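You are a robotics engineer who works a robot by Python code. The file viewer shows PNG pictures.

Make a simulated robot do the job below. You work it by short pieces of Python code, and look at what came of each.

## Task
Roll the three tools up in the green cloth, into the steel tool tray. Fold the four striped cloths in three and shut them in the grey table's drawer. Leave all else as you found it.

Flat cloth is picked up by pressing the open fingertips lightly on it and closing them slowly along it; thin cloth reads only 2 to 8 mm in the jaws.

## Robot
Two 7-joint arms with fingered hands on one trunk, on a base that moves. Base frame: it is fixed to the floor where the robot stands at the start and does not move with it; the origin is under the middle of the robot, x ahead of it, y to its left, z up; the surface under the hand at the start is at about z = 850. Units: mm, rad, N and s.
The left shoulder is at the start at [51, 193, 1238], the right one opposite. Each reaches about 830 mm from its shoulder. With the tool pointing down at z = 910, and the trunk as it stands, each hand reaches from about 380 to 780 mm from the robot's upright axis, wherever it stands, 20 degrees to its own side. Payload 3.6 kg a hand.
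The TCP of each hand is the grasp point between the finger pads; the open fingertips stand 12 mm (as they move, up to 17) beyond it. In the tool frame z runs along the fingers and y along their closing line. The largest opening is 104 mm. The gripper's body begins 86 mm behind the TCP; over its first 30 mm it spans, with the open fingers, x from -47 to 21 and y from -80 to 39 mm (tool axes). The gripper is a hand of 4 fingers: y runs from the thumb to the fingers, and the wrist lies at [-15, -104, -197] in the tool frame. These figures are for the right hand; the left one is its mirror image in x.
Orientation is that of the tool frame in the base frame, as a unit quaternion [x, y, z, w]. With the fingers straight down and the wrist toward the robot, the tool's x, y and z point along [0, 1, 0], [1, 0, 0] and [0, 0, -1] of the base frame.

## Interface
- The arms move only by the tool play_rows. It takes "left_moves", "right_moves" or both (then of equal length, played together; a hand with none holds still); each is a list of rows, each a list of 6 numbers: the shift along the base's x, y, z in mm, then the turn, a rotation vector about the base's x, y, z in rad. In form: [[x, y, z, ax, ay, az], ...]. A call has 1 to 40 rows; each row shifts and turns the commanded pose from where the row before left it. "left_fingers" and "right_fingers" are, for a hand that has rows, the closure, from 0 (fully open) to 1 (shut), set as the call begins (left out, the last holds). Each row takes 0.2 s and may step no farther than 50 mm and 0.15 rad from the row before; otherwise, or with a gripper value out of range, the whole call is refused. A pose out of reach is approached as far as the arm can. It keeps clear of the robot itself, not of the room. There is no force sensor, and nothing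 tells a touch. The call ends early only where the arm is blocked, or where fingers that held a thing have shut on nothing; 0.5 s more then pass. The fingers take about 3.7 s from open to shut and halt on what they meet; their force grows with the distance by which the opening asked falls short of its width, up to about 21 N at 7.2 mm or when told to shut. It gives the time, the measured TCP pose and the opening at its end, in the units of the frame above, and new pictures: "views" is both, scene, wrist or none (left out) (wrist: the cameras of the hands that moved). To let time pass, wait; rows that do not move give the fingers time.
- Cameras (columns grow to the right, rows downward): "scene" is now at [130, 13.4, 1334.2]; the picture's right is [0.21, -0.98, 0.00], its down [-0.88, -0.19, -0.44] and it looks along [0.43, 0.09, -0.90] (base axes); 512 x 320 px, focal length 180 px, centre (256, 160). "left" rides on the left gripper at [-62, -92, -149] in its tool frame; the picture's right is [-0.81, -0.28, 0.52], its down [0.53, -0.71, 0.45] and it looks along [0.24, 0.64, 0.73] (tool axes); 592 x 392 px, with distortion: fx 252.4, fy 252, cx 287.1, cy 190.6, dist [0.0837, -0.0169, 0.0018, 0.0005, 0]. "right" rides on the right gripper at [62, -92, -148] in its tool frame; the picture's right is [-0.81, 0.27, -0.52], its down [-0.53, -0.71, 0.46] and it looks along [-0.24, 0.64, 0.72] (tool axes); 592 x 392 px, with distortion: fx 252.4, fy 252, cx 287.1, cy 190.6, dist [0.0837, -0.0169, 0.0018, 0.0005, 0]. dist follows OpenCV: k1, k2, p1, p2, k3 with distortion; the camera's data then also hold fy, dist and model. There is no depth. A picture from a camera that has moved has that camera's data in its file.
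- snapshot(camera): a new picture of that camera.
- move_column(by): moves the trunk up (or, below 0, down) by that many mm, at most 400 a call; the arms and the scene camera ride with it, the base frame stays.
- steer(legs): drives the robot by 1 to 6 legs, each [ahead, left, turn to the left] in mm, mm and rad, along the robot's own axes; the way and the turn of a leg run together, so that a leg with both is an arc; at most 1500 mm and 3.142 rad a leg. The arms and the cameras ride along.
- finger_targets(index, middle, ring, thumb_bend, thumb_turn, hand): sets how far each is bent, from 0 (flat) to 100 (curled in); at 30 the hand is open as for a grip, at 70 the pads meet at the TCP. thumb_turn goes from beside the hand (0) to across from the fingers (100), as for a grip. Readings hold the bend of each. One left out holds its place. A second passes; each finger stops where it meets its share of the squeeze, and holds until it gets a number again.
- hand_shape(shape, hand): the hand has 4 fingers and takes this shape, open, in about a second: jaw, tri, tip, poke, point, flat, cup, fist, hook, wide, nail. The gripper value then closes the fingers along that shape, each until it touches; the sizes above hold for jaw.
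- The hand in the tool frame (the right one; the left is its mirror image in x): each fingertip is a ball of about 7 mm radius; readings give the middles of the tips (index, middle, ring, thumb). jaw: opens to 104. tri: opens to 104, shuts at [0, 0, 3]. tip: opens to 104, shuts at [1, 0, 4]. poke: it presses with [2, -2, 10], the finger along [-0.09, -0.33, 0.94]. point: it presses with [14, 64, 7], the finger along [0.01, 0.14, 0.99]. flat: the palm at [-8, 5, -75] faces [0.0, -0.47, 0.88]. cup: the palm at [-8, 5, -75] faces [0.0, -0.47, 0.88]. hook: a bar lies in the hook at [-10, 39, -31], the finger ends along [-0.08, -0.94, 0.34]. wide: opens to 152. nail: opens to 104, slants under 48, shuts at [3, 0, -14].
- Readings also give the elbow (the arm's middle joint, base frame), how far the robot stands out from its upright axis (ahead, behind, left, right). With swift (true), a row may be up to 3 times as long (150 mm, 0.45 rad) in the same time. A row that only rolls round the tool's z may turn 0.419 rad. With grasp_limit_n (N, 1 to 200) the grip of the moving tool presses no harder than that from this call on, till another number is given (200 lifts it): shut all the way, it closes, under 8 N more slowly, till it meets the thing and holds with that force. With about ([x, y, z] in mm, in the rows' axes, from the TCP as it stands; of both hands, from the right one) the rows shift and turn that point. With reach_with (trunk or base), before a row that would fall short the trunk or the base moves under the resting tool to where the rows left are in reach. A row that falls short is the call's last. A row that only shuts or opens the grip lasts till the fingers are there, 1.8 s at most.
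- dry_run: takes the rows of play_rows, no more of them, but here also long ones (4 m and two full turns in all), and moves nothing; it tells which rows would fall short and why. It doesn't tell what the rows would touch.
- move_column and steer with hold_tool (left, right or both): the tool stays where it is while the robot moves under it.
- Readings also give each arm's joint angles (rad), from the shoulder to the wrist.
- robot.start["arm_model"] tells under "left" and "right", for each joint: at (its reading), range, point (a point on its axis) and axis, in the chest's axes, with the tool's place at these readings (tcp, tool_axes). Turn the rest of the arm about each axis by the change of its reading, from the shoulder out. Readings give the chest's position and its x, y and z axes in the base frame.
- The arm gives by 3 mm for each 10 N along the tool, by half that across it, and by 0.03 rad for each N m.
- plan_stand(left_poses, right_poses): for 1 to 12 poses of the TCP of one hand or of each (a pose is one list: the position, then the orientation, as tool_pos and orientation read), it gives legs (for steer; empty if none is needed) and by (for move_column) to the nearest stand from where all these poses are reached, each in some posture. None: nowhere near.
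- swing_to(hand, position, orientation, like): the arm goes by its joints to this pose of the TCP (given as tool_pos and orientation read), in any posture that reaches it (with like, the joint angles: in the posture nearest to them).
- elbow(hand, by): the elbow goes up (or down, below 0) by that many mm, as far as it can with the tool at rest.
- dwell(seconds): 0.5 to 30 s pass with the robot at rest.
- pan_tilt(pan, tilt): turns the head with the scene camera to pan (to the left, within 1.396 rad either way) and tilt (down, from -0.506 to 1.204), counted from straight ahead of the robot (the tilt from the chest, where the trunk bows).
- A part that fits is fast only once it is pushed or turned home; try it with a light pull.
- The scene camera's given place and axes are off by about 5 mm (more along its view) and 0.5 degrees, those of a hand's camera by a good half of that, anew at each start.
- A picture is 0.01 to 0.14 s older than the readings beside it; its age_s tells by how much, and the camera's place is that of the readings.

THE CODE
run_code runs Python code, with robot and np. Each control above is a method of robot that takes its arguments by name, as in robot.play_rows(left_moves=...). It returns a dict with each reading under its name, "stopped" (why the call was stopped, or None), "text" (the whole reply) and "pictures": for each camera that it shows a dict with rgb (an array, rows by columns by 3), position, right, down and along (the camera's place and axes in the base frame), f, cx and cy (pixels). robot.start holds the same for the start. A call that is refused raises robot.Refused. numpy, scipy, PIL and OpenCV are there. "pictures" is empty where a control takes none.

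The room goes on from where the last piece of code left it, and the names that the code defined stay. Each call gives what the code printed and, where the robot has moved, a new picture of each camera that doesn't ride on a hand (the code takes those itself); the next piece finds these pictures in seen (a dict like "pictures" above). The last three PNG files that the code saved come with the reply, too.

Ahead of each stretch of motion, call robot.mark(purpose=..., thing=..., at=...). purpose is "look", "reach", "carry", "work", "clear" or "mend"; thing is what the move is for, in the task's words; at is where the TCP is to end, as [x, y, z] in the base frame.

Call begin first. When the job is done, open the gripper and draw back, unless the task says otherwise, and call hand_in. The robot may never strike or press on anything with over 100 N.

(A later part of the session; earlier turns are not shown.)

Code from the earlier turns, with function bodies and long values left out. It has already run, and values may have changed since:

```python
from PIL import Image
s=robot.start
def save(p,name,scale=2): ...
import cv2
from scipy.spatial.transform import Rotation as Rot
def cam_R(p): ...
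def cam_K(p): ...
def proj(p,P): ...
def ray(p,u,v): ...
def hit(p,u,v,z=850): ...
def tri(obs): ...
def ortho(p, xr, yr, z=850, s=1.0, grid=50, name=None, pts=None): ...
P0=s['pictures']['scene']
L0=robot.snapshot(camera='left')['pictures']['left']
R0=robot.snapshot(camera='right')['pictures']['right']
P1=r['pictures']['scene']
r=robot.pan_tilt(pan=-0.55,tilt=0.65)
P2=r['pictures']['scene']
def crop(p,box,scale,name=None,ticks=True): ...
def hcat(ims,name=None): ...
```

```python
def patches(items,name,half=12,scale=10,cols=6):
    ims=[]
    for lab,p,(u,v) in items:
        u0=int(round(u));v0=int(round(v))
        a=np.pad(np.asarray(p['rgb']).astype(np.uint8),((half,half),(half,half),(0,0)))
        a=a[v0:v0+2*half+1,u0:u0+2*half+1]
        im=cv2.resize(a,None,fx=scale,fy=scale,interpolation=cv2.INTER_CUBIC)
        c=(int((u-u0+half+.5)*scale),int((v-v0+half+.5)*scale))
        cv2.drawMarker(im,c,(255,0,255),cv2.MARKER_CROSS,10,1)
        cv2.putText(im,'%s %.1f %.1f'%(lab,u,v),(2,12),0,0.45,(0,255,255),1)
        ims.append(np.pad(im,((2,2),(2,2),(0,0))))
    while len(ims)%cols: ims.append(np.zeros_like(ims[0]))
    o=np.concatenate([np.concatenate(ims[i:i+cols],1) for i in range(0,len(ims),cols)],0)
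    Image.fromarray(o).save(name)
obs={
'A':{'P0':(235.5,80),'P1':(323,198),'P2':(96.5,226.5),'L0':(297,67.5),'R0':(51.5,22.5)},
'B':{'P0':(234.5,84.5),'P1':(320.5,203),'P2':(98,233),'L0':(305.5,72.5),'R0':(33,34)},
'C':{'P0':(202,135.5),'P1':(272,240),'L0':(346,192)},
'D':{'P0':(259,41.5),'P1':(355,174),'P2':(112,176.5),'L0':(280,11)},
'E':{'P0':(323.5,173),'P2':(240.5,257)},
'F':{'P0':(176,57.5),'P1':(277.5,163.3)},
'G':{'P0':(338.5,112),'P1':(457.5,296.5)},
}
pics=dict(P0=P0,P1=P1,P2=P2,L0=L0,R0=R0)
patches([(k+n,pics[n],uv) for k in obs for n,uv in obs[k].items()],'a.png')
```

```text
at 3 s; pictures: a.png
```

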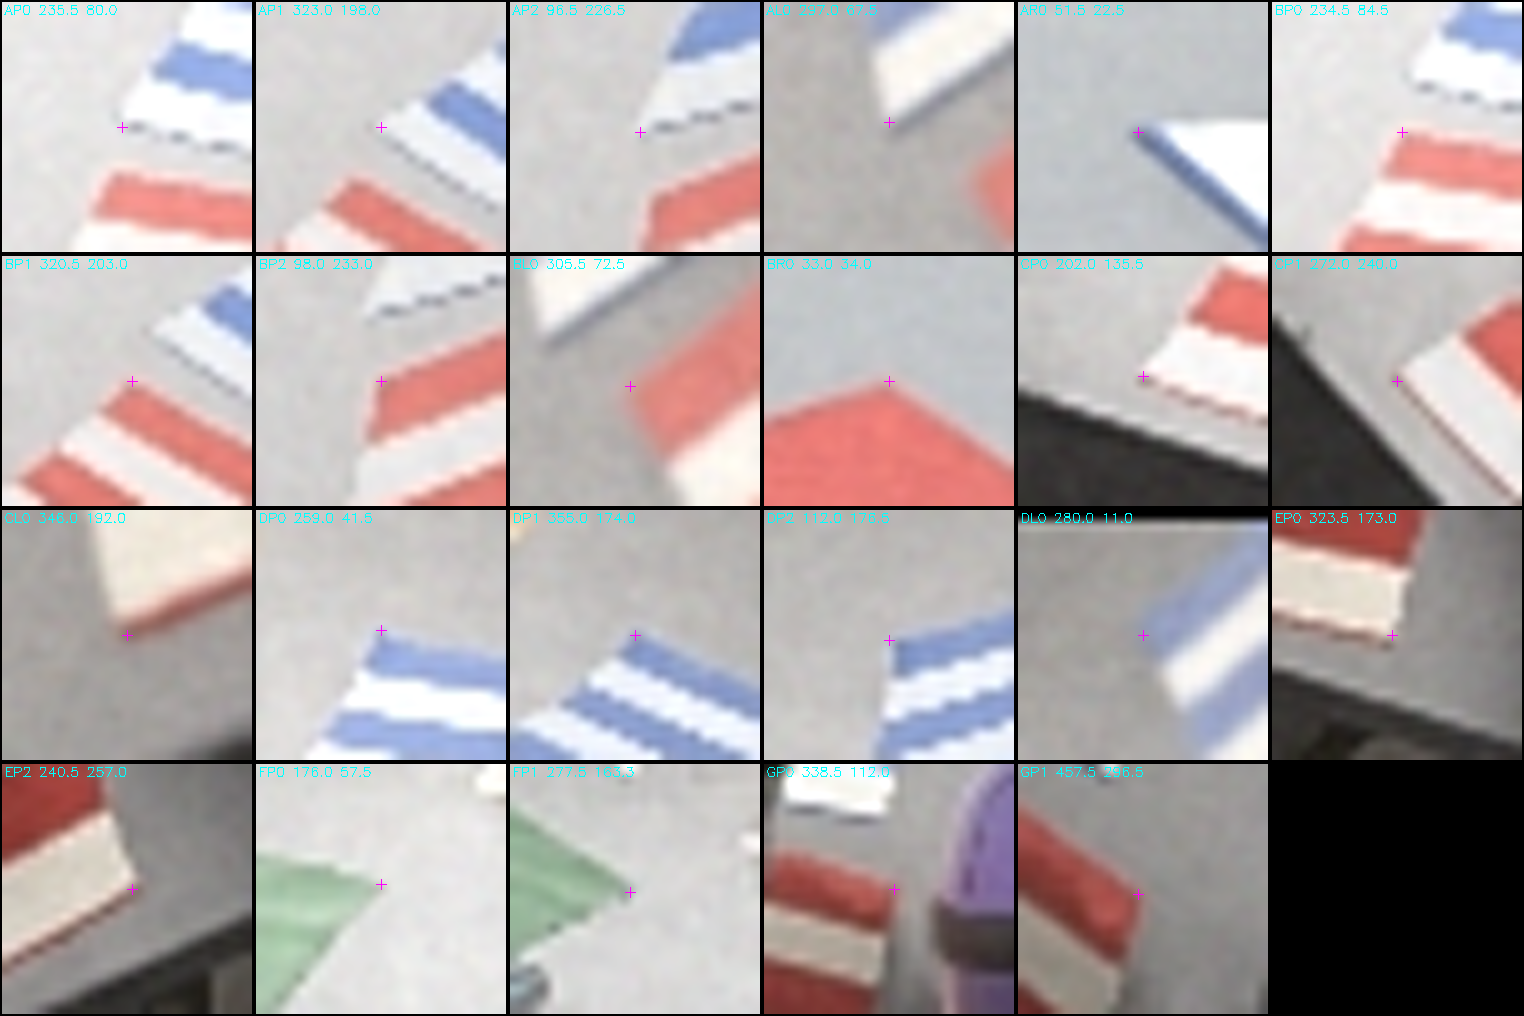

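```python
from scipy.optimize import least_squares
obs['A']['L0']=(297,68.8);obs['A']['R0']=(51,22);obs['D']['L0']=(279.5,10.2);obs['E']['P0']=(323.5,174);obs['E']['P2']=(241,257.3);obs['D']['P0']=(258.8,41.8)
camof=dict(P0='scene',P1='scene',P2='scene',L0='left',R0='right')
CAL={'scene':np.zeros(6),'left':np.zeros(6),'right':np.zeros(6)}
def fix(p,cam,cal=None):
    c=(cal or CAL)[cam]
    R=cam_R(p); q=dict(p)
    q['position']=np.array(p['position'])+R.T@c[3:]
    R2=Rot.from_rotvec(c[:3]).as_matrix()@R
    q['right'],q['down'],q['along']=R2
    return q
known=[] # (picname, XYZ, (u,v), sigma)
def BA(verbose=True):
    keys=list(obs)
    x0=[0]*18+[851.5]
    for k in keys:
        n=list(obs[k])[0]; x0+=list(hit(pics[n],*obs[k][n],851)[:2])
    def res(x):
        cal={'scene':x[:6],'left':x[6:12],'right':x[12:18]}
        r=[*(x[:3]/0.007),*(x[3:6]/[3,3,5]),*(x[6:9]/0.004),*(x[9:12]/2),*(x[12:15]/0.004),*(x[15:18]/2),(x[18]-851.5)/5]
        for i,k in enumerate(keys):
            X=[x[19+2*i],x[20+2*i],x[18]]
            for n,uv in obs[k].items():
                r+=list((proj(fix(pics[n],camof[n],cal),X)[0]-uv)/0.5)
        for n,X,uv,sg in known:
            r+=list((proj(fix(pics[n],camof[n],cal),X)[0]-uv)/sg)
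        return np.array(r)
    o=least_squares(res,np.array(x0,float),x_scale='jac')
    x=o.x;C=np.linalg.inv(o.jac.T@o.jac);sd=np.sqrt(np.diag(C))
    CAL.update({'scene':x[:6],'left':x[6:12],'right':x[12:18]})
    if verbose:
        print({k:v.round(4) for k,v in CAL.items()},'z',x[18],sd[18],'rms',np.sqrt(np.mean(o.fun[19:]**2)))
        for i,k in enumerate(keys): print(k,x[19+2*i:21+2*i].round(1),sd[19+2*i:21+2*i].round(1))
    return x
np.set_printoptions(suppress=True,precision=3,linewidth=160)
x=BA()
def tipsW(r,h):
    R=Rot.from_quat(r[h+'_orientation']);return R.apply(np.array(r[h+'_fingertips']))+np.array(r[h+'_tool_pos'])
it=[]
for n,h in [('P0','left'),('P0','right'),('P1','left'),('P1','right'),('P2','right'),('L0','left'),('R0','right')]:
    T=tipsW(s,h)
    for i in (0,3):
        it.append((n+h[0]+str(i),pics[n],proj(fix(pics[n],camof[n]),T[i])[0]))
patches(it,'a.png',half=15,scale=8)
F=lambda n:fix(pics[n],camof[n])
print('handle L corner',tri([(F('P0'),211,162),(F('P1'),268.3,270),(F('L0'),409,242)]))
print('handle R corner',tri([(F('P0'),253.5,176.5),(F('P1'),309,320),(F('L0'),586,183)]))
print('handle L foot',tri([(F('P0'),214,153),(F('P1'),275.5,262),(F('L0'),394.5,216)]))
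print('handle R foot',tri([(F('P0'),257,166),(F('P1'),316.5,310),(F('L0'),554,154.5)]))
```

```text
{'scene': array([-0.   , -0.007,  0.005,  3.815, -2.238,  3.708]), 'left': array([ 0.   , -0.002,  0.   ,  2.612,  1.934, -1.127]), 'right': array([-0.001,  0.001, -0.   , -0.077, -0.549, -0.377])} z 846.9163468082646 2.796672259544669 rms 0.5977366913382073
A [693.7 209.1] [3.5 2. ]
B [665.3 203.1] [3.2 2. ]
C [418.4 244.9] [1.9 1.9]
D [945.8 168.4] [5.3 2.5]
E [ 367.7 -143.8] [2.1 1.6]
F [764.4 484.9] [4.8 4.2]
G [ 613.6 -185.7] [3.3 2.1]
handle L corner (array([371.137, 218.38 , 761.114]), [0.15311219292956946, 0.33579544646909004, 0.4109960846557299])
handle R corner (array([349.616,  61.024, 761.068]), [0.13813402393272145, 0.466604298188498, 0.7477483047184845])
handle L foot (array([402.303, 214.731, 772.142]), [0.19263277653038105, 0.2519687609620421, 0.12853842787190378])
handle R foot (array([384.645,  56.971, 765.558]), [0.9060201332715783, 1.1452482782034188, 0.3315142956184824])
at 3 s; pictures: a.png
```

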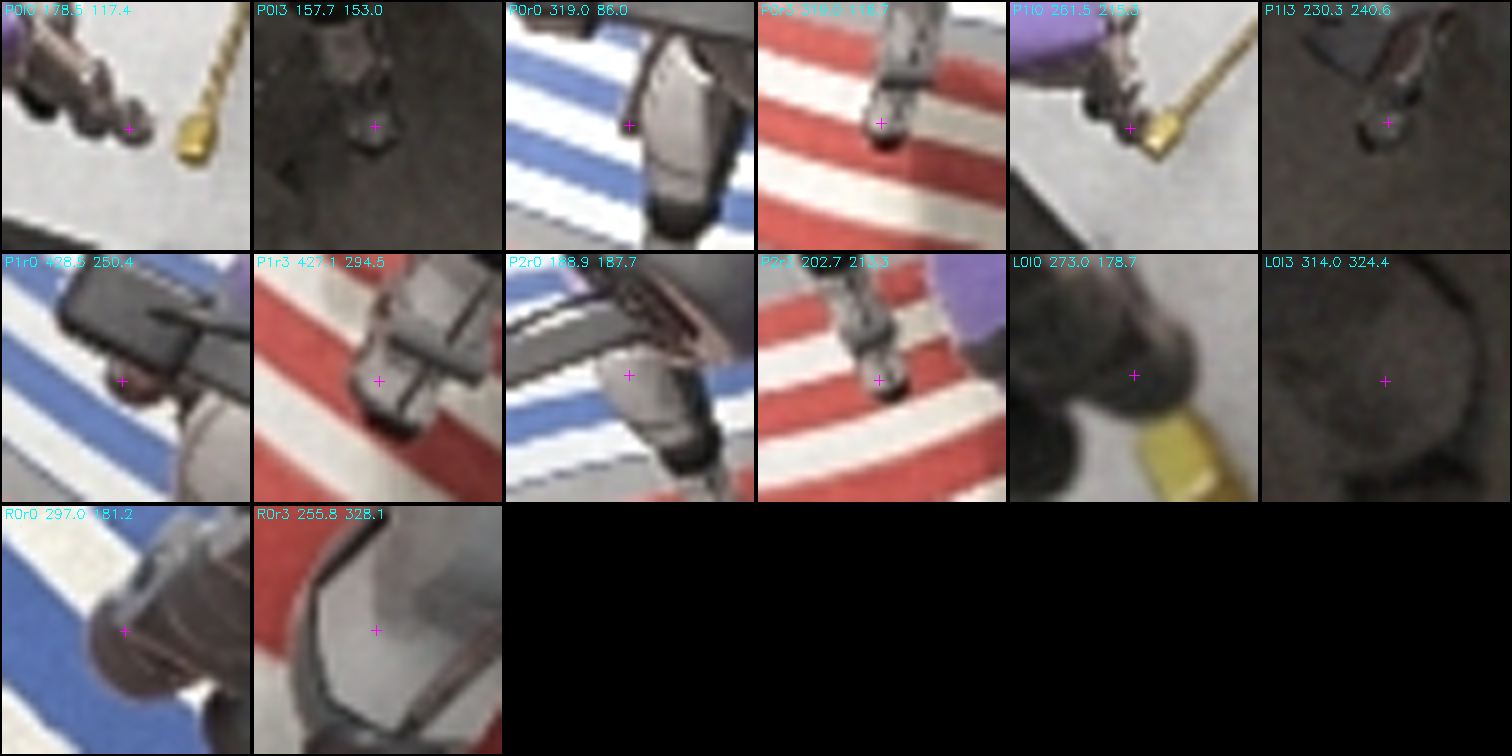

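```python
def edge_fit(p,xr,yr,z):
    im=ortho(p,xr,yr,z,1.0,grid=0).astype(float).mean(2)
    pts=[]
    for c in range(0,im.shape[1],5):
        col=cv2.GaussianBlur(im[:,c:c+5].mean(1).reshape(-1,1),(1,5),0).ravel()
        g=np.gradient(col);i=np.argmin(g)
        pts.append((xr[1]-i-.5,yr[1]-c-2.5))
    pts=np.array(pts)
    k=np.polyfit(pts[:,1],pts[:,0],1)
    for _ in range(4):
        e=pts[:,0]-np.polyval(k,pts[:,1]);m=np.abs(e)<max(1.5,np.median(np.abs(e))*2);k=np.polyfit(pts[m,1],pts[m,0],1)
    return k,np.degrees(np.arctan(k[0]))
zt=847
for n,uvs in [('P0',[(160,128),(200,140),(300,172.5),(346,187),(17,80.5)]),('P1',[(177.5,145.5),(246,219),(320,303)])]:
    print(n,[hit(F(n),*uv,zt).round(0) for uv in uvs])
print('far corners',hit(F('P1'),267.5,116.5,zt),hit(F('P1'),505.5,218,zt),hit(F('P2'),214,137,zt))
TH=-0.128
def T2W(a,b,z=0): 
    c,s_=np.cos(TH),np.sin(TH);return np.array([c*a-s_*b,s_*a+c*b,z],float)
def W2T(P):
    c,s_=np.cos(TH),np.sin(TH);P=np.array(P,float);return np.array([c*P[0]+s_*P[1],-s_*P[0]+c*P[1],P[2] if len(P)>2 else 0])
def camT(p):
    q=dict(p)
    for k in('position','right','down','along'): q[k]=W2T(p[k])
    return q
ortho(camT(F('P0')),(250,1150),(-300,1200),zt,1.0,name='a.png')
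ortho(camT(F('P1')),(250,1150),(-300,1200),zt,1.0,name='b.png')
ortho(camT(F('P0')),(-300,1200),(-700,1600),0,0.6,grid=100,name='c.png')
```

```text
P0 [array([418., 390., 847.]), array([402., 246., 847.]), array([358., -77., 847.]), array([ 342., -208.,  847.]), array([ 506., 1015.,  847.])]
P1 [array([ 502., 1022.,  847.]), array([415., 361., 847.]), array([367.,  58., 847.])]
far corners [1229.285  942.575  847.   ] [1054.385 -312.463  847.   ] [1042.543 -323.019  847.   ]
at 3 s; pictures: a.png, b.png, c.png
```

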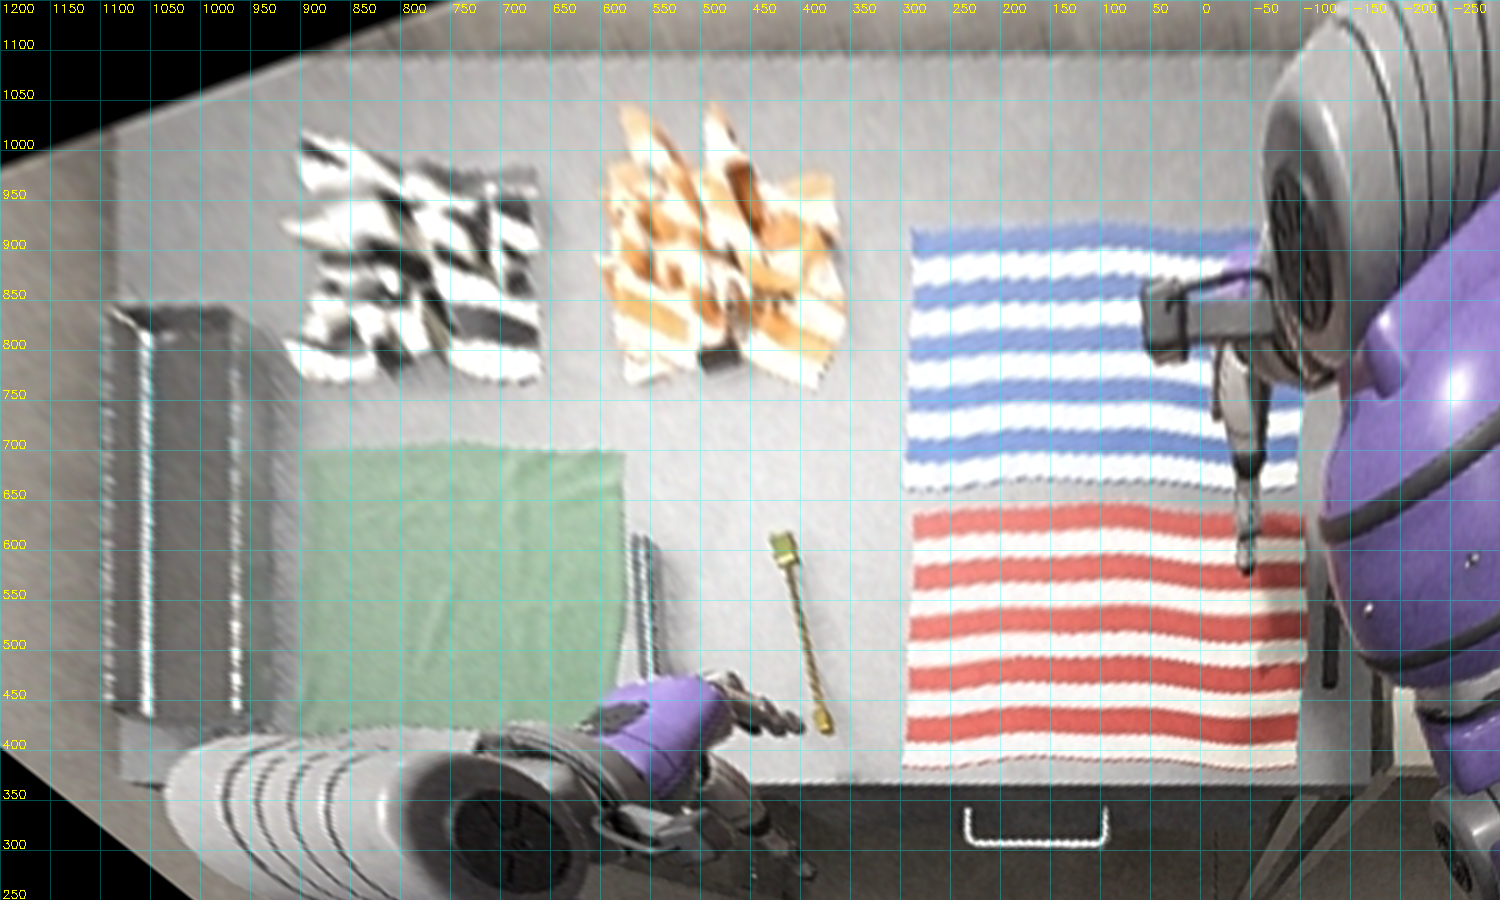

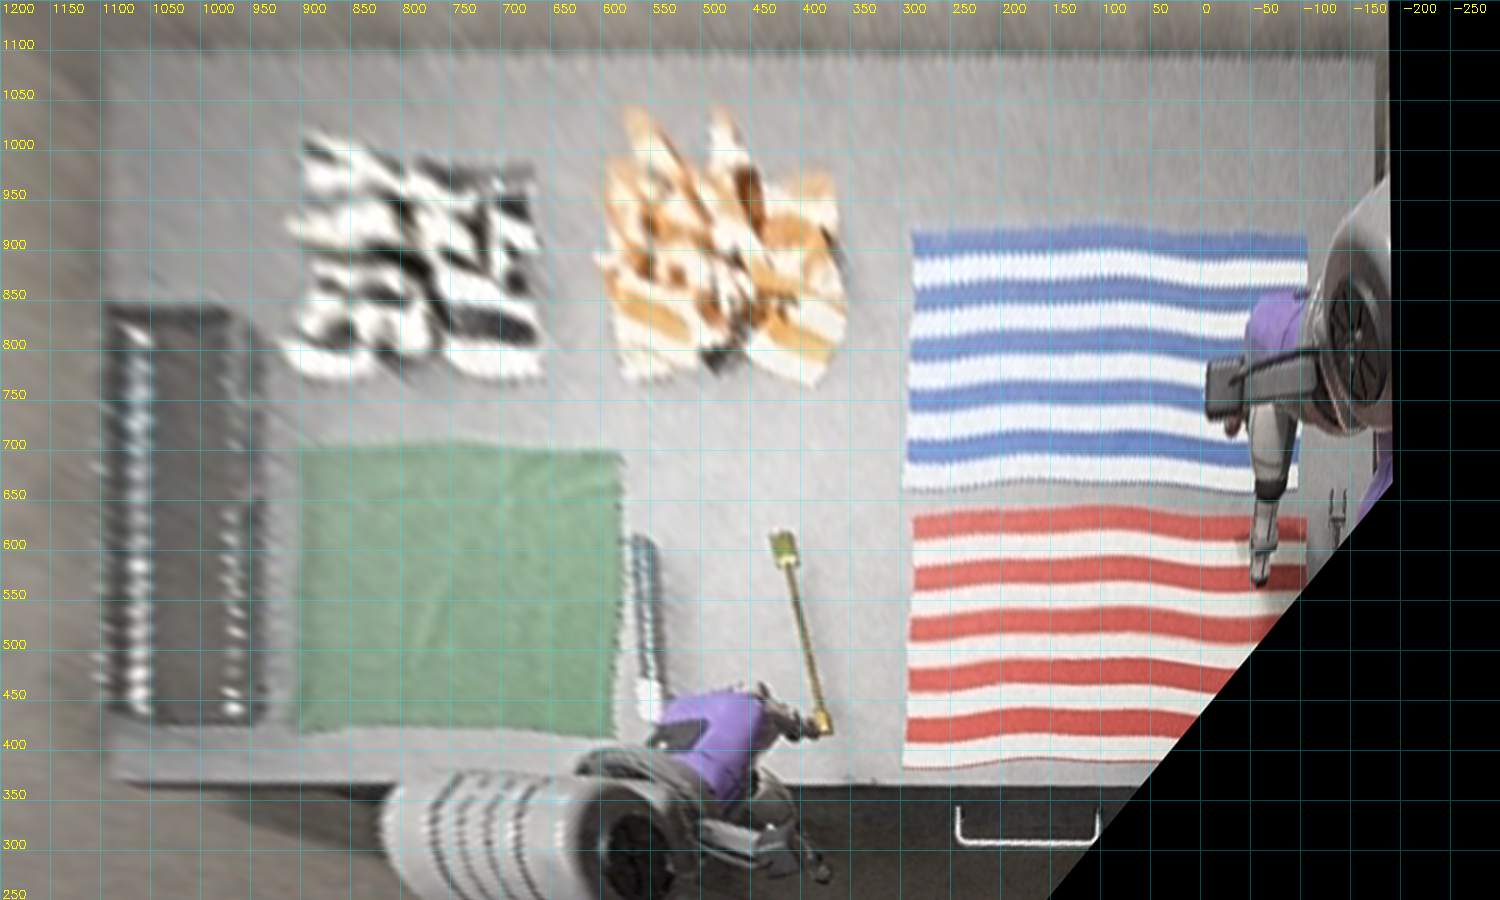

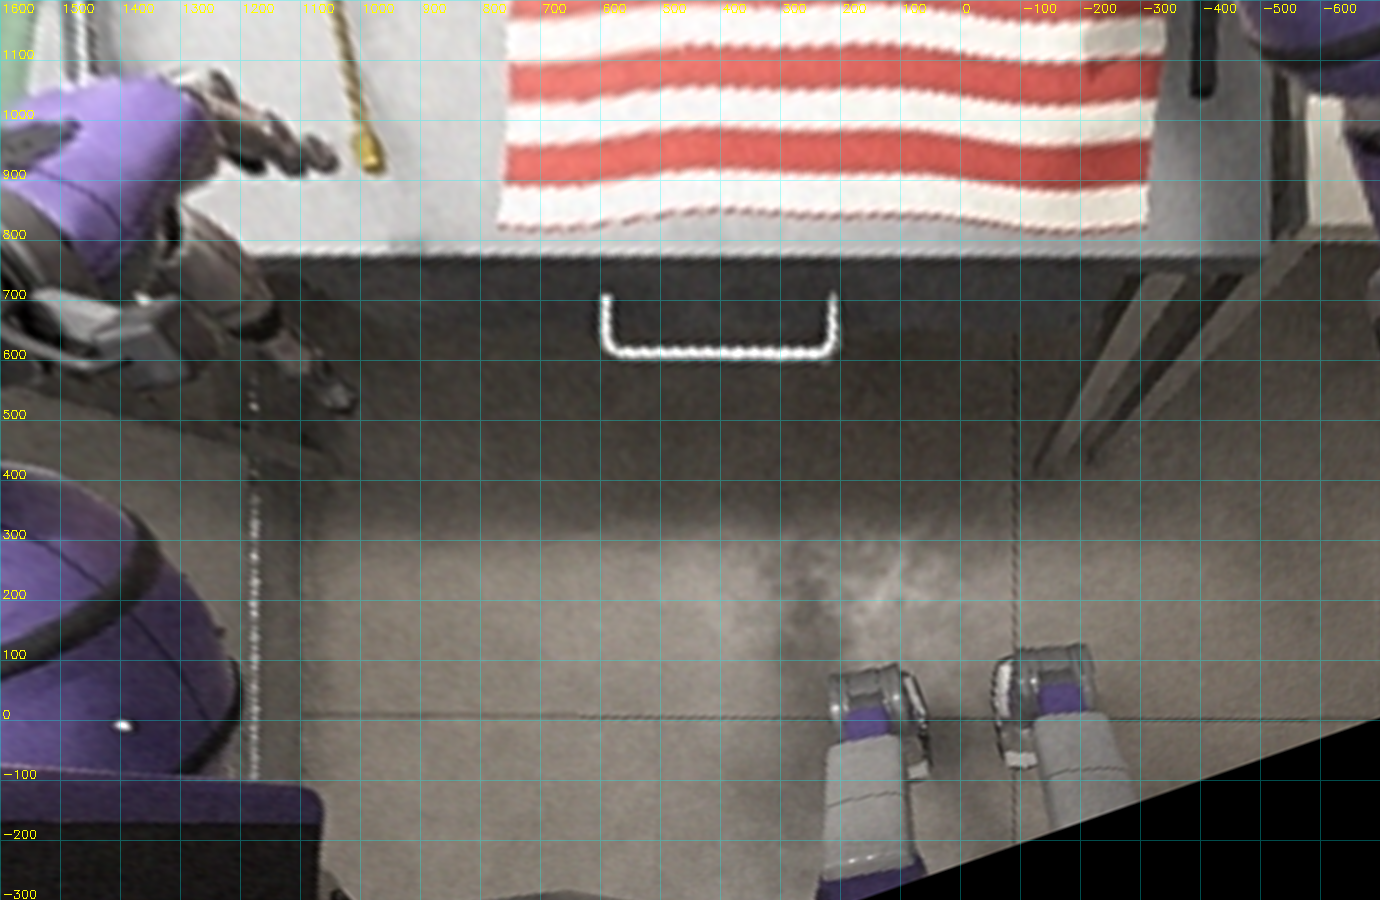

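```python
from scipy.spatial.transform import Slerp, RotationSpline
from scipy.interpolate import PchipInterpolator, CubicSpline
RD=Rot.from_matrix(np.array([[0,1,0],[1,0,0],[0,0,-1.]]).T)
RT=Rot.from_euler('z',TH)
def ori(yaw=0,pitch=0,roll=0):  # degrees, in the table frame
    return Rot.from_euler('z',np.radians(yaw))*Rot.from_euler('y',-np.radians(pitch))*Rot.from_euler('x',np.radians(roll))*RD
def ypr(R):
    e=(R*RD.inv()).as_euler('ZYX',degrees=True);return np.array([e[0],-e[1],e[2]])
ST={'r':r}; CMD={}
def meas(h,r=None):
    r=r or ST['r'];return W2T(r[h+'_tool_pos']),RT.inv()*Rot.from_quat(r[h+'_orientation'])
def sync(hs=('left','right')):
    for h in hs: CMD[h]=meas(h)
sync()
def tipsT(h,r=None):
    r=r or ST['r'];p,R=meas(h,r);return R.apply(np.array(r[h+'_fingertips']))+p
def baseT(r=None):
    r=r or ST['r'];x,y,hd=r['robot x, y, heading'];q=W2T([x,y,0]);return np.array([q[0],q[1],np.degrees(hd-TH)])
def show(r=None,hs=('left','right')):
    r=r or ST['r']
    print('t',r['time'],'stopped',r['stopped'],'base',baseT(r).round(1),'chest z',r['chest position'][2],'out',r['stands out'])
    for h in hs:
        p,R=meas(h,r)
        print(' ',h,p.round(1),ypr(R).round(1),'err',(p-CMD[h][0]).round(1),'w',r[h+'_width'],'elb',W2T(r[h+'_elbow']).round(0),'q',np.round(r[h+'_joint angles'],2),'tipz',tipsT(h,r)[:,2].round(1))
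def dense(h,wps,start=None,smooth=True):
    p0,R0_=start or CMD[h]
    P=[np.array(p0,float)];Rs=[R0_]
    for w in wps:
        P.append(np.array(w[0],float));Rs.append(w[1] if len(w)>1 and w[1] is not None else Rs[-1])
    return np.array(P),Rs
def plan(paths,v=35,w=0.12,ease=True,n=None,smooth=True):
    # paths: {hand:[(pos,R),...]} with the same count of waypoints, or any count for one hand
    D={h:dense(h,wp) for h,wp in paths.items()}
    m=max(len(D[h][0]) for h in D)
    same=all(len(D[h][0])==m for h in D)
    seg={h:np.array([max(np.linalg.norm(P[i+1]-P[i])/v,(Rs[i+1]*Rs[i].inv()).magnitude()/w,1e-3) for i in range(len(P)-1)]) for h,(P,Rs) in D.items()}
    if same:
        sm=np.max([seg[h] for h in D],0);seg={h:sm for h in D}
    tot=max(seg[h].sum() for h in D)
    N=n or max(1,int(np.ceil(tot+(2 if ease and tot>1.5 else 0))))
    while True:
        k=np.arange(N+1)
        if ease and N>3:
            sp=np.minimum(1,np.minimum(k[1:]-.25,N-k[1:]+.75)/2.2)
            u=np.r_[0,np.cumsum(sp)];u/=u[-1]
        else: u=k/N
        out={};ok=True
        for h,(P,Rs) in D.items():
            t=np.r_[0,np.cumsum(seg[h])];t/=t[-1]
            pp=PchipInterpolator(t,P)(u) if smooth and len(P)>2 else np.stack([np.interp(u,t,P[:,j]) for j in range(3)],1)
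            rr=Slerp(t,Rot.concatenate(Rs))(np.clip(u,0,1))
            out[h]=(pp,rr)
            if np.linalg.norm(np.diff(pp,axis=0),axis=1).max()>49 or (rr[1:]*rr[:-1].inv()).magnitude().max()>0.148: ok=False
        if ok: return out
        N+=1
def rows_of(pp,rr):
    d=RT.apply(np.diff(pp,axis=0));a=RT.apply((rr[1:]*rr[:-1].inv()).as_rotvec())
    return np.hstack([np.atleast_2d(d),np.atleast_2d(a)]).round(5).tolist()
PIC={}
def take(r,tag=None):
    for c,p in r.get('pictures',{}).items():
        q=camT(fix(p,c));q['raw']=p;q['cam']=c;PIC[c]=q
        if tag: PIC[tag+c[0]]=q
def snap(c,tag=None):
    take(robot.snapshot(camera=c),tag);return PIC[c]
def play(out,lf=None,rf=None,views='none',tag=None,quiet=False,**kw):
    N=len(next(iter(out.values()))[0])-1
    i=0
    while i<N:
        j=min(N,i+40);args=dict(kw)
        for h,(pp,rr) in out.items(): args[h+'_moves']=rows_of(pp[i:j+1],rr[i:j+1])
        if lf is not None and 'left' in out: args['left_fingers']=float(lf)
        if rf is not None and 'right' in out: args['right_fingers']=float(rf)
        if j==N and views!='none': args['views']=views
        r=robot.play_rows(**args);ST['r']=r
        if r['stopped']:
            print('STOPPED',r['stopped']);sync(list(out));take(r,tag);show(r);raise RuntimeError('stopped')
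        for h,(pp,rr) in out.items(): CMD[h]=(pp[j].copy(),rr[j])
        i=j
    take(r,tag)
    if not quiet: show(r,list(out))
    return r
def go(L=None,R=None,lf=None,rf=None,v=35,w=0.12,n=None,ease=True,smooth=True,**kw):
    paths={}
    if L is not None: paths['left']=L
    if R is not None: paths['right']=R
    return play(plan(paths,v,w,ease,n,smooth),lf,rf,**kw)
def dry(L=None,R=None,v=45,w=0.14):
    paths={}
    if L is not None: paths['left']=L
    if R is not None: paths['right']=R
    out=plan(paths,v,w,False)
    N=len(next(iter(out.values()))[0])-1
    idx=np.unique(np.linspace(0,N,min(N,40)+1).round().astype(int))
    r=robot.dry_run(**{h+'_moves':rows_of(pp[idx],rr[idx]) for h,(pp,rr) in out.items()})
    print(r['text']);return r
def mark(purpose,thing,at): robot.mark(purpose=purpose,thing=thing,at=[float(x) for x in T2W(*at).round(0)])
# arm model
AM=robot.start['arm_model']
def fk(h,q):
    m=AM[h];R=np.eye(3);t=np.zeros(3);pts=[]
    for i in range(7):
        ax=np.array(m['axis'][i]);ax=ax/np.linalg.norm(ax);pt=np.array(m['point'][i]);pts.append(R@pt+t)
        Ri=Rot.from_rotvec(ax*(q[i]-m['at'][i])).as_matrix()
        t=R@(pt-Ri@pt)+t;R=R@Ri
    return R@np.array(m['tcp'])+t,R@np.array(m['tool_axes']).T,np.array(pts)
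def chestT(base=None,r=None,dz=0):
    r=r or ST['r'];c=W2T(r['chest position']);A=RT.inv().as_matrix()@np.array(r['chest axes']).T
    if base is not None:
        b=baseT(r);Rz=Rot.from_euler('z',base[2]-b[2],degrees=True).as_matrix()
        c=Rz@(c-[b[0],b[1],0])+[base[0],base[1],0];A=Rz@A
    return c+[0,0,dz],A
def ik(h,p,R,base=None,q0=None,dz=0):
    c,A=chestT(base,dz=dz);pc=A.T@(np.array(p)-c);Rc=A.T@R.as_matrix()
    q0=np.array(ST['r'][h+'_joint angles'] if q0 is None else q0);rg=np.array(AM[h]['range'])
    def res(q):
        a,B,_=fk(h,q);return np.r_[a-pc,200*Rot.from_matrix(B@Rc.T).as_rotvec(),0.5*(q-q0)]
    o=least_squares(res,np.clip(q0,rg[:,0]+.021,rg[:,1]-.021),bounds=(rg[:,0]+.02,rg[:,1]-.02))
    pts=(A@fk(h,o.x)[2].T).T+c
    return o.x,np.linalg.norm(o.fun[:6]),pts
show()
dry(R=[((525,-128,930),ori(90)),((525,-128,862),ori(90))])
dry(L=[((520,397,930),ori(-77)),((520,397,862),ori(-77))])
print(ik('right',(525,-128,862),ori(90)));print(ik('left',(520,397,862),ori(-77)))
```

```text
t 3.2 stopped None base [3.6 1.6 7.3] chest z 1244.9 out [610.0, 260.0, 420.0, 310.0]
  left [312.2 335.2 938.4] [ 7.4 -0.   0. ] err [0. 0. 0.] w 103.6 elb [-30. 349. 969.] q [ 0.14  0.5   0.34  2.48  0.57 -1.63  0.2 ] tipz [935.5 933.7 938.2 935.9]
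  right [542.5 -20.  960.4] [ 7.3 -0.   0. ] err [0. 0. 0.] w 103.6 elb [ 269. -213.  993.] q [ 0.94  0.22 -0.48  1.9   0.16 -1.73  0.53] tipz [957.3 955.8 960.6 958.6]
every row is in reach
right fingertips at the last pose, as now bent (base frame): [[506.0, -135.0, 859.0], [523.0, -137.0, 858.0], [540.0, -139.0, 862.0], [497.0, -252.0, 860.0]]
every row is in reach
left fingertips at the last pose, as now bent (base frame): [[566.0, 269.0, 859.0], [583.0, 270.0, 858.0], [600.0, 270.0, 862.0], [561.0, 386.0, 860.0]]
(array([ 0.898,  0.39 , -0.153,  1.381,  1.069, -1.688, -1.239]), np.float64(0.004207641419387227), array([[  66.831, -117.026, 1237.666],
       [  75.511, -184.47 , 1237.666],
       [ 123.271, -214.19 , 1162.908],
       [ 259.818, -276.176, 1001.377],
       [ 356.252, -269.32 , 1002.674],
       [ 540.05 , -232.505, 1059.176],
       [ 540.025, -199.411, 1015.282]]))
(array([ 1.402,  0.4  ,  0.107,  0.4  ,  0.722, -1.678, -1.878]), np.float64(0.0420511348194973), array([[  35.021,  130.135, 1237.666],
       [  26.34 ,  197.579, 1237.666],
       [  95.084,  243.11 , 1193.357],
       [ 268.803,  354.015, 1115.596],
       [ 343.542,  402.287, 1077.904],
       [ 510.958,  502.109, 1059.189],
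       [ 518.443,  469.846, 1015.314]]))
at 3 s; pictures: scene
```

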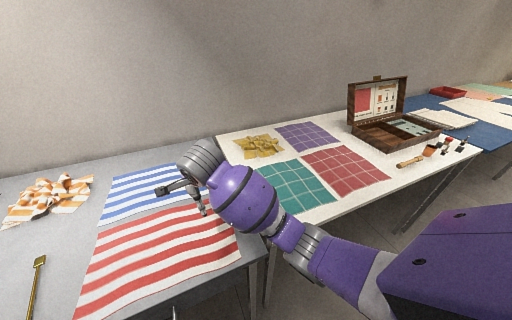

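```python
mark('reach','spanner (tool)',(535,-130,905))
r=go(R=[((535,-130,905),ori(88))],rf=0.55,views='wrist',tag='s1')
print(r['right_fingertips'],r['right_bend'])
save(PIC['right'],'a.png',2)
ortho(PIC['right'],(400,720),(-250,0),850,3.0,grid=20,name='b.png')
```

```text
t 6.4 stopped None base [3.6 1.6 7.3] chest z 1244.9 out [560.0, 260.0, 420.0, 430.0]
  right [ 535.5 -129.7  905.5] [88.2  0.4 -0.1] err [0.5 0.3 0.5] w 46.9 elb [ 277. -320. 1039.] q [ 1.01  0.57 -0.38  1.42  1.3  -1.57 -1.08] tipz [901.7 902.1 905.8 902.6]
[[6.8, 30.5, 4.0], [-10.5, 31.4, 3.6], [-26.9, 31.5, -0.1], [-0.3, -30.9, 2.7]] [52.0, 52.0, 52.0, 51.0, 100.0]
at 6 s; pictures: scene, a.png, b.png
```

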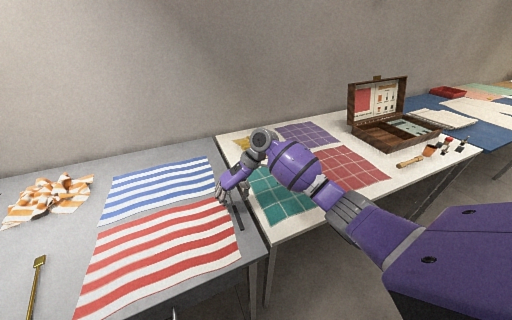

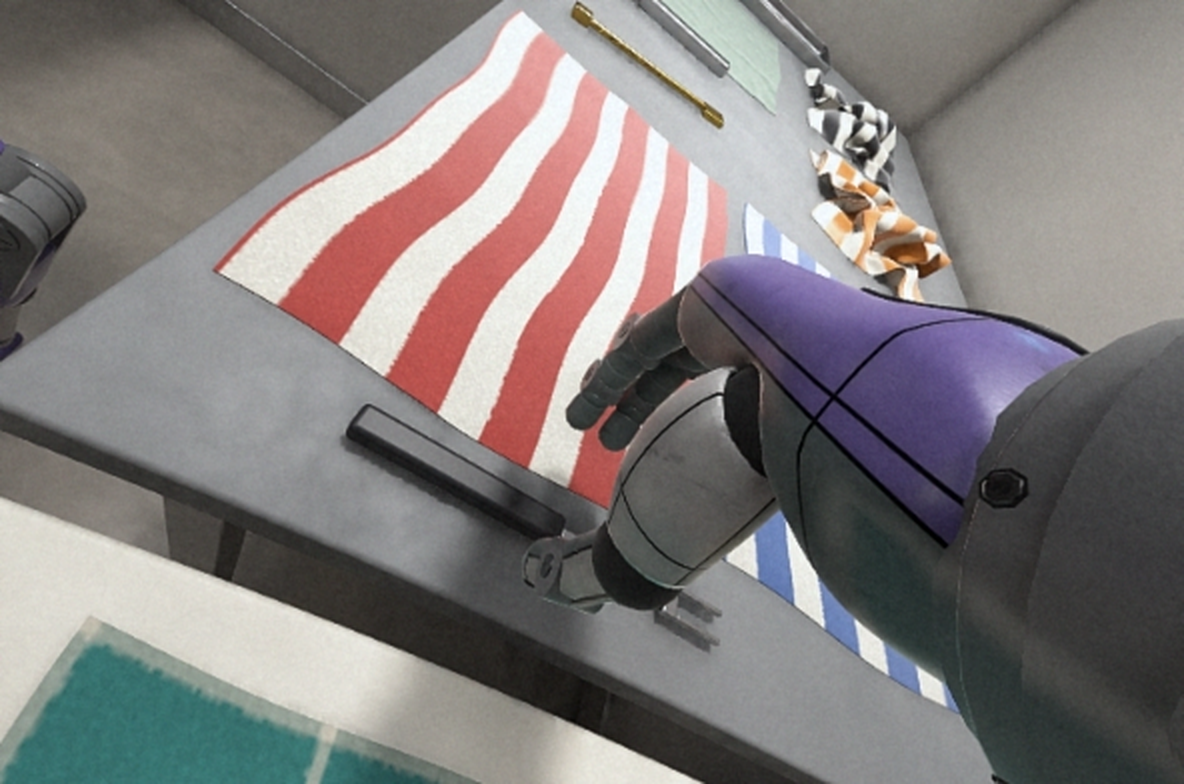

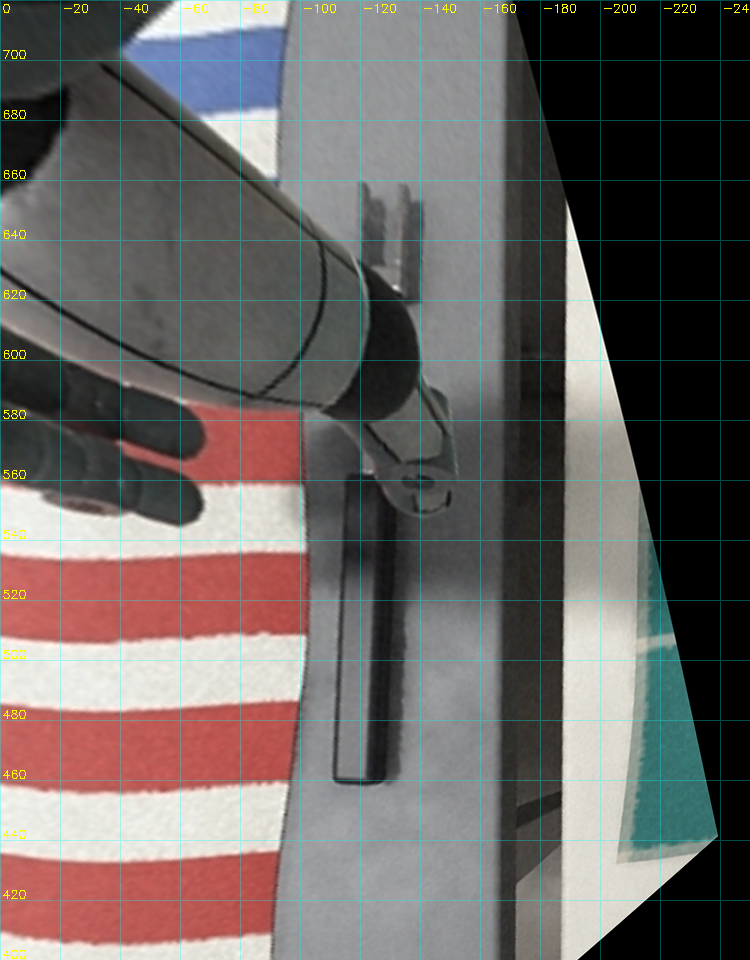

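```python
pics['R1']=PIC['s1r']['raw'];camof['R1']='right'
S=robot.snapshot(camera='scene')['pictures']['scene'];pics['P3']=S;camof['P3']='scene'
obs['E']['R1']=(107,135);obs['C']['R1']=(260,5.3);obs['B']['R1']=(362.8,94.5);obs['A']['R1']=(373,101)
obs['F']['R1']=(387,57)
patches([(k+'R1',pics['R1'],obs[k]['R1']) for k in 'ECBAF'],'a.png',half=12,scale=10,cols=5)
crop(S,(200,170,280,260),10,'b.png')
crop(pics['R1'],(160,180,380,340),6,'c.png')
```

```text
at 6 s; pictures: a.png, b.png, c.png
```

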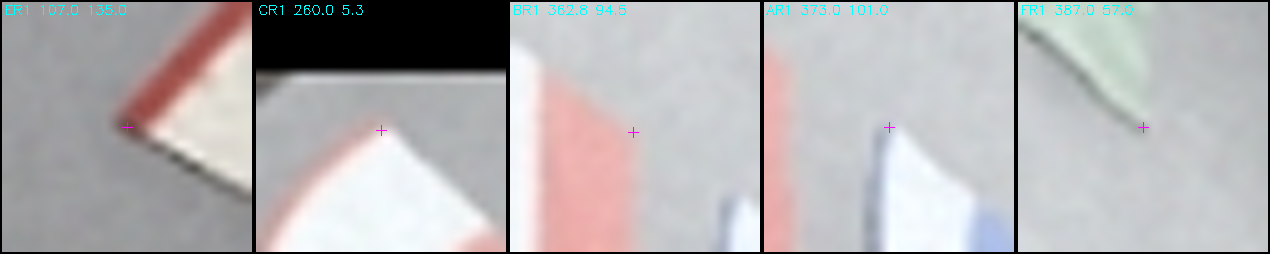

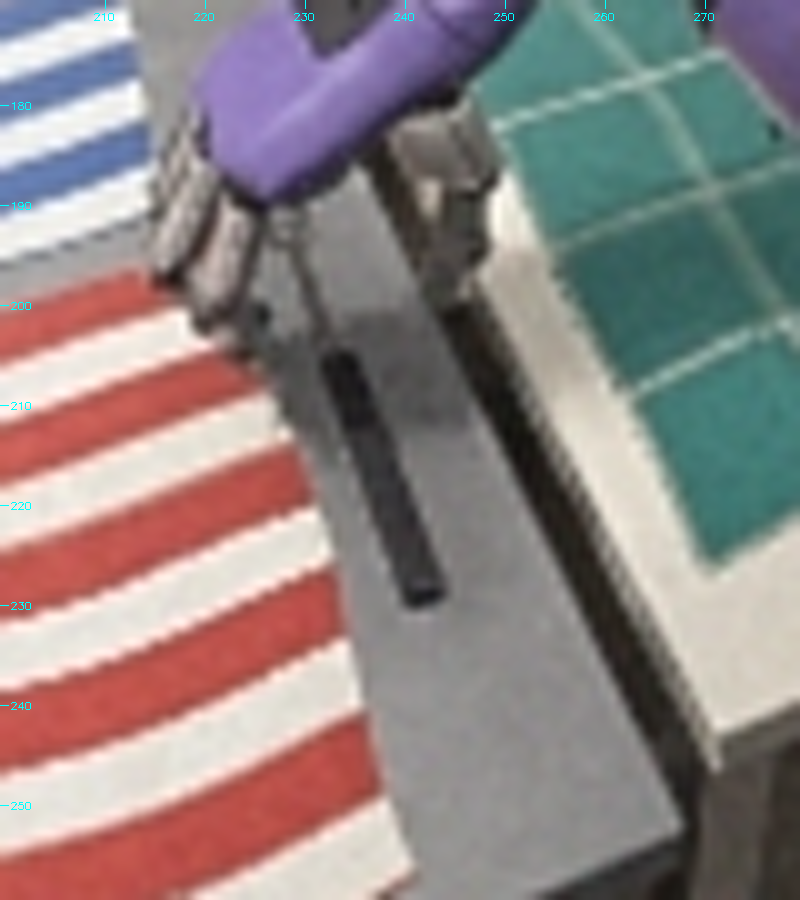

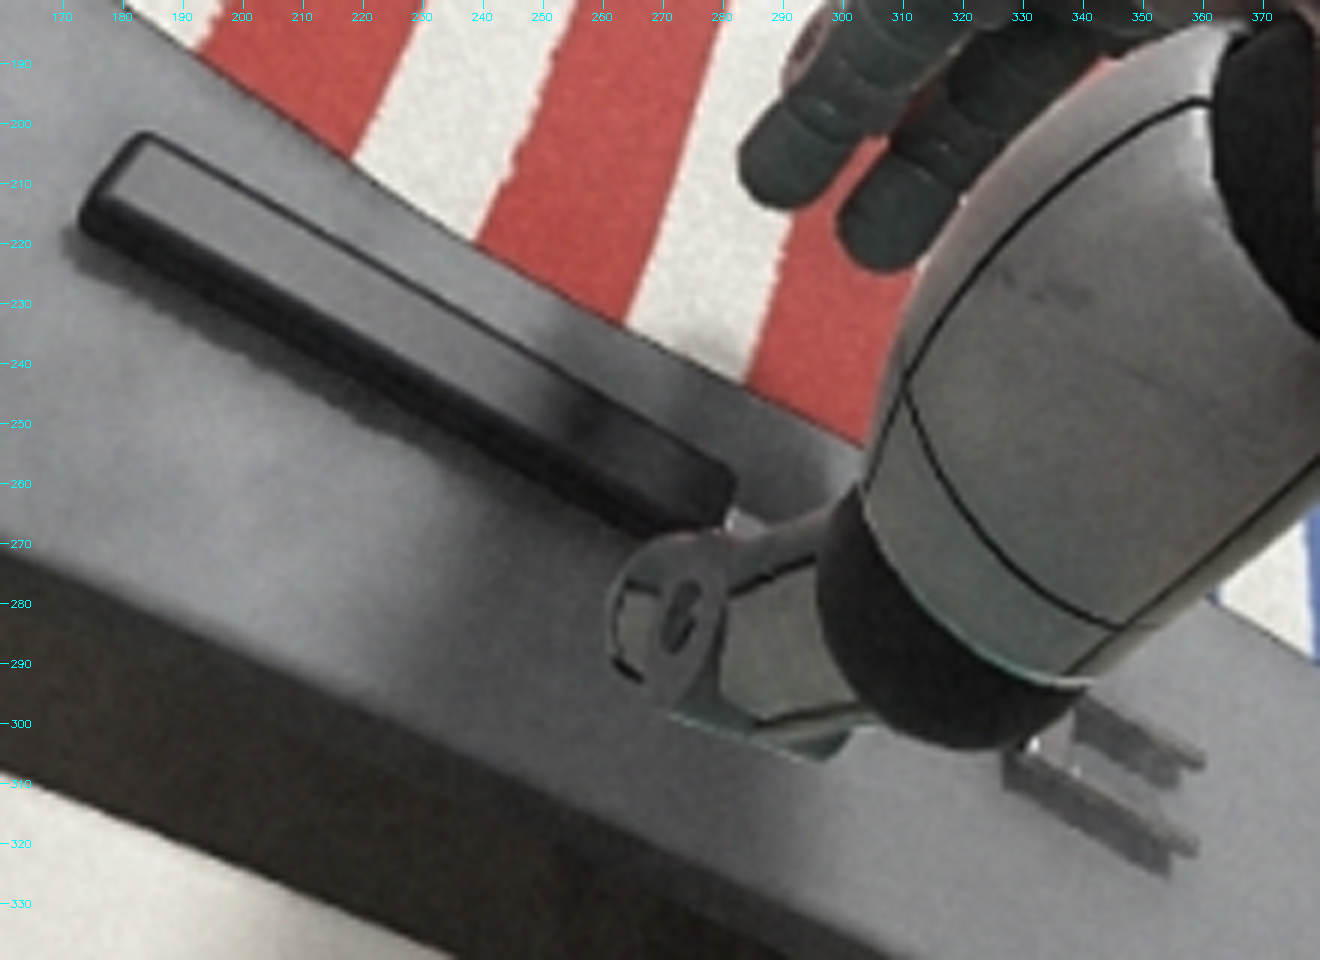

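```python
obs['E']['R1']=(105.8,135);obs['C']['R1']=(259.7,4.5);obs['A']['R1']=(372.7,100.3);obs['F']['R1']=(387.2,57.5)
T=tipsW(ST['r'],'right')
print(proj(fix(pics['R1'],'right'),T))
known=[('R1',T[0],(291,206),1.5),('R1',T[1],(307.5,216.3),1.5)]
x=BA()
G=lambda n:camT(fix(pics[n],camof[n]))
print('handle near end top centre',tri([(G('R1'),180.5,207.5),(G('P3'),242,228.7),(G('P0'),338.8,154.3)]))
print('handle far end top centre',tri([(G('R1'),279,263),(G('P3'),233.3,204.6),(G('P0'),343,133.5)]))
for uv in [(184,202.5),(177,212),(281,258)]: print(hit(G('R1'),*uv,859))
for uv in [(174.5,219),(265,269)]: print(hit(G('R1'),*uv,849))
for uv in [(360,307),(359,321)]: print(hit(G('R1'),*uv,855))
```

```text
[[287.406 205.326]
 [304.982 215.161]
 [323.317 223.445]
 [271.405 281.64 ]]
{'scene': array([-0.   , -0.004,  0.006,  3.583, -2.168,  3.037]), 'left': array([-0.001, -0.001,  0.002,  2.734,  2.054, -1.746]), 'right': array([-0.004,  0.001,  0.001, -2.351, -0.297, -2.606])} z 850.8971795606993 1.3981441622251456 rms 0.6225027375812122
A [688.1 209.4] [1.1 1.1]
B [660.1 203.4] [1.1 1. ]
C [415.9 244.5] [0.9 1.1]
D [938.9 169.3] [2.7 1.6]
E [ 366.4 -141.2] [0.7 0.7]
F [761.1 483.4] [2.2 2.5]
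G [ 609.8 -182.8] [1.8 1.5]
handle near end top centre (array([ 457.337, -124.578,  858.57 ]), [1.771535877530399, 0.4294737955581721, 0.42986018145030963])
handle far end top centre (array([ 550.96, -128.49,  856.77]), [4.0130230679281045, 2.0533195650496863, 3.1686900150419457])
[ 458.125 -118.446  859.   ]
[ 457.856 -128.37   859.   ]
[ 553.634 -121.698  859.   ]
[ 458.848 -129.778  849.   ]
[ 546.12  -133.119  849.   ]
[ 651.681 -124.883  855.   ]
[ 651.199 -137.796  855.   ]
at 6 s; pictures: none, as the robot has not moved
```

```python
ZT=850.0
def still(hs,n=1): return {h:(np.array([CMD[h][0]]*(n+1)),Rot.concatenate([CMD[h][1]]*(n+1))) for h in hs}
def grip(lf=None,rf=None,n=1,**kw):
    hs=[h for h,f in(('left',lf),('right',rf)) if f is not None]
    return play(still(hs,n),lf,rf,**kw)
mark('reach','fork (tool)',(537,-126.5,860))
r=go(R=[((537,-126.5,860),ori(88))],rf=0.77,v=12,quiet=True)
show(r,['right']);print(r['right_fingertips'])
r=grip(rf=1.0,views='wrist',grasp_limit_n=15)
print(r['right_fingertips'],r['right_bend'])
save(PIC['right'],'a.png',2)
```

```text
t 8.0 stopped None base [3.6 1.6 7.3] chest z 1244.9 out [570.0, 260.0, 420.0, 420.0]
  right [ 537.3 -125.6  861.2] [87.9  0.4 -0.1] err [0.3 0.9 1.2] w 21.8 elb [ 272. -310. 1028.] q [ 0.98  0.54 -0.4   1.33  1.27 -1.5  -1.16] tipz [857.9 857.3 860.6 860.4]
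[[5.4, 15.3, 3.4], [-10.5, 16.9, 4.0], [-27.5, 17.9, 0.8], [1.2, -13.2, 0.7]]
t 9.6 stopped None base [3.6 1.6 7.3] chest z 1244.9 out [570.0, 260.0, 420.0, 420.0]
  right [ 538.1 -126.3  861.8] [87.8 -0.1 -0. ] err [1.1 0.2 1.8] w 9.9 elb [ 273. -310. 1029.] q [ 0.98  0.54 -0.41  1.33  1.26 -1.5  -1.16] tipz [857.9 857.6 860.4 858.6]
[[7.1, 11.9, 3.9], [-12.2, 11.7, 4.2], [-27.8, 7.0, 1.4], [0.6, -11.6, 3.2]] [67.0, 67.0, 70.0, 66.0, 100.0]
at 10 s; pictures: scene, a.png
```

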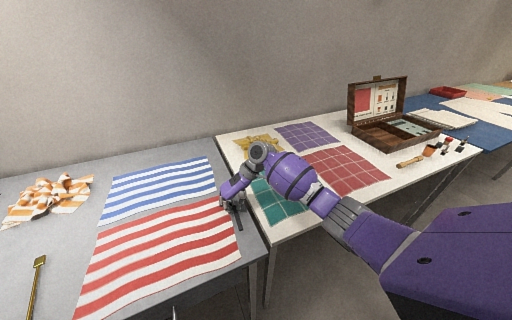

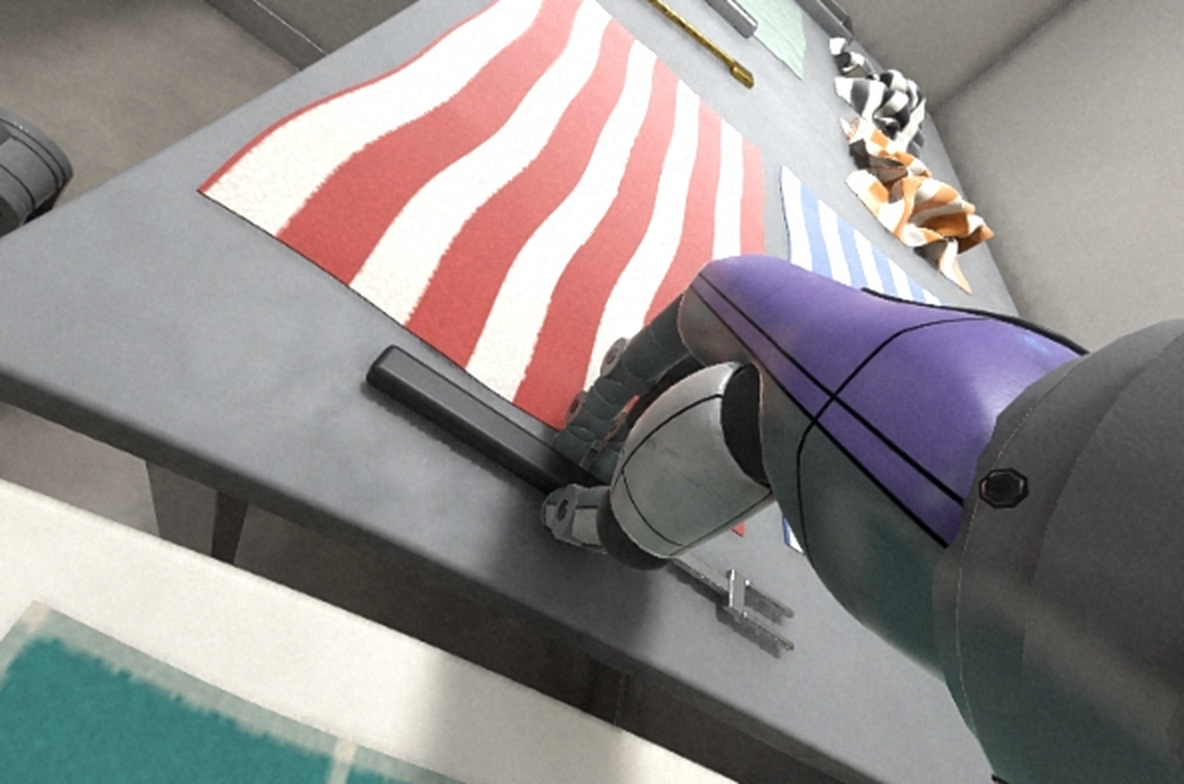

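```python
mark('carry','fork (tool)',(505,150,940))
r=go(R=[((537,-126,885),ori(88)),((530,-70,935),ori(70)),((505,150,940),ori(0))],v=30,views='wrist')
save(PIC['right'],'a.png',2)
```

```text
t 13.3 stopped None base [3.6 1.6 7.3] chest z 1244.7 out [570.0, 260.0, 420.0, 260.0]
  right [505.5 151.1 940.9] [ 0.   0.  -0.2] err [0.5 1.1 0.9] w 10.2 elb [ 299. -112. 1030.] q [ 1.15 -0.06 -0.94  1.56  0.03 -1.76  1.04] tipz [936.9 936.1 941.4 939.2]
at 13 s; pictures: scene, a.png
```

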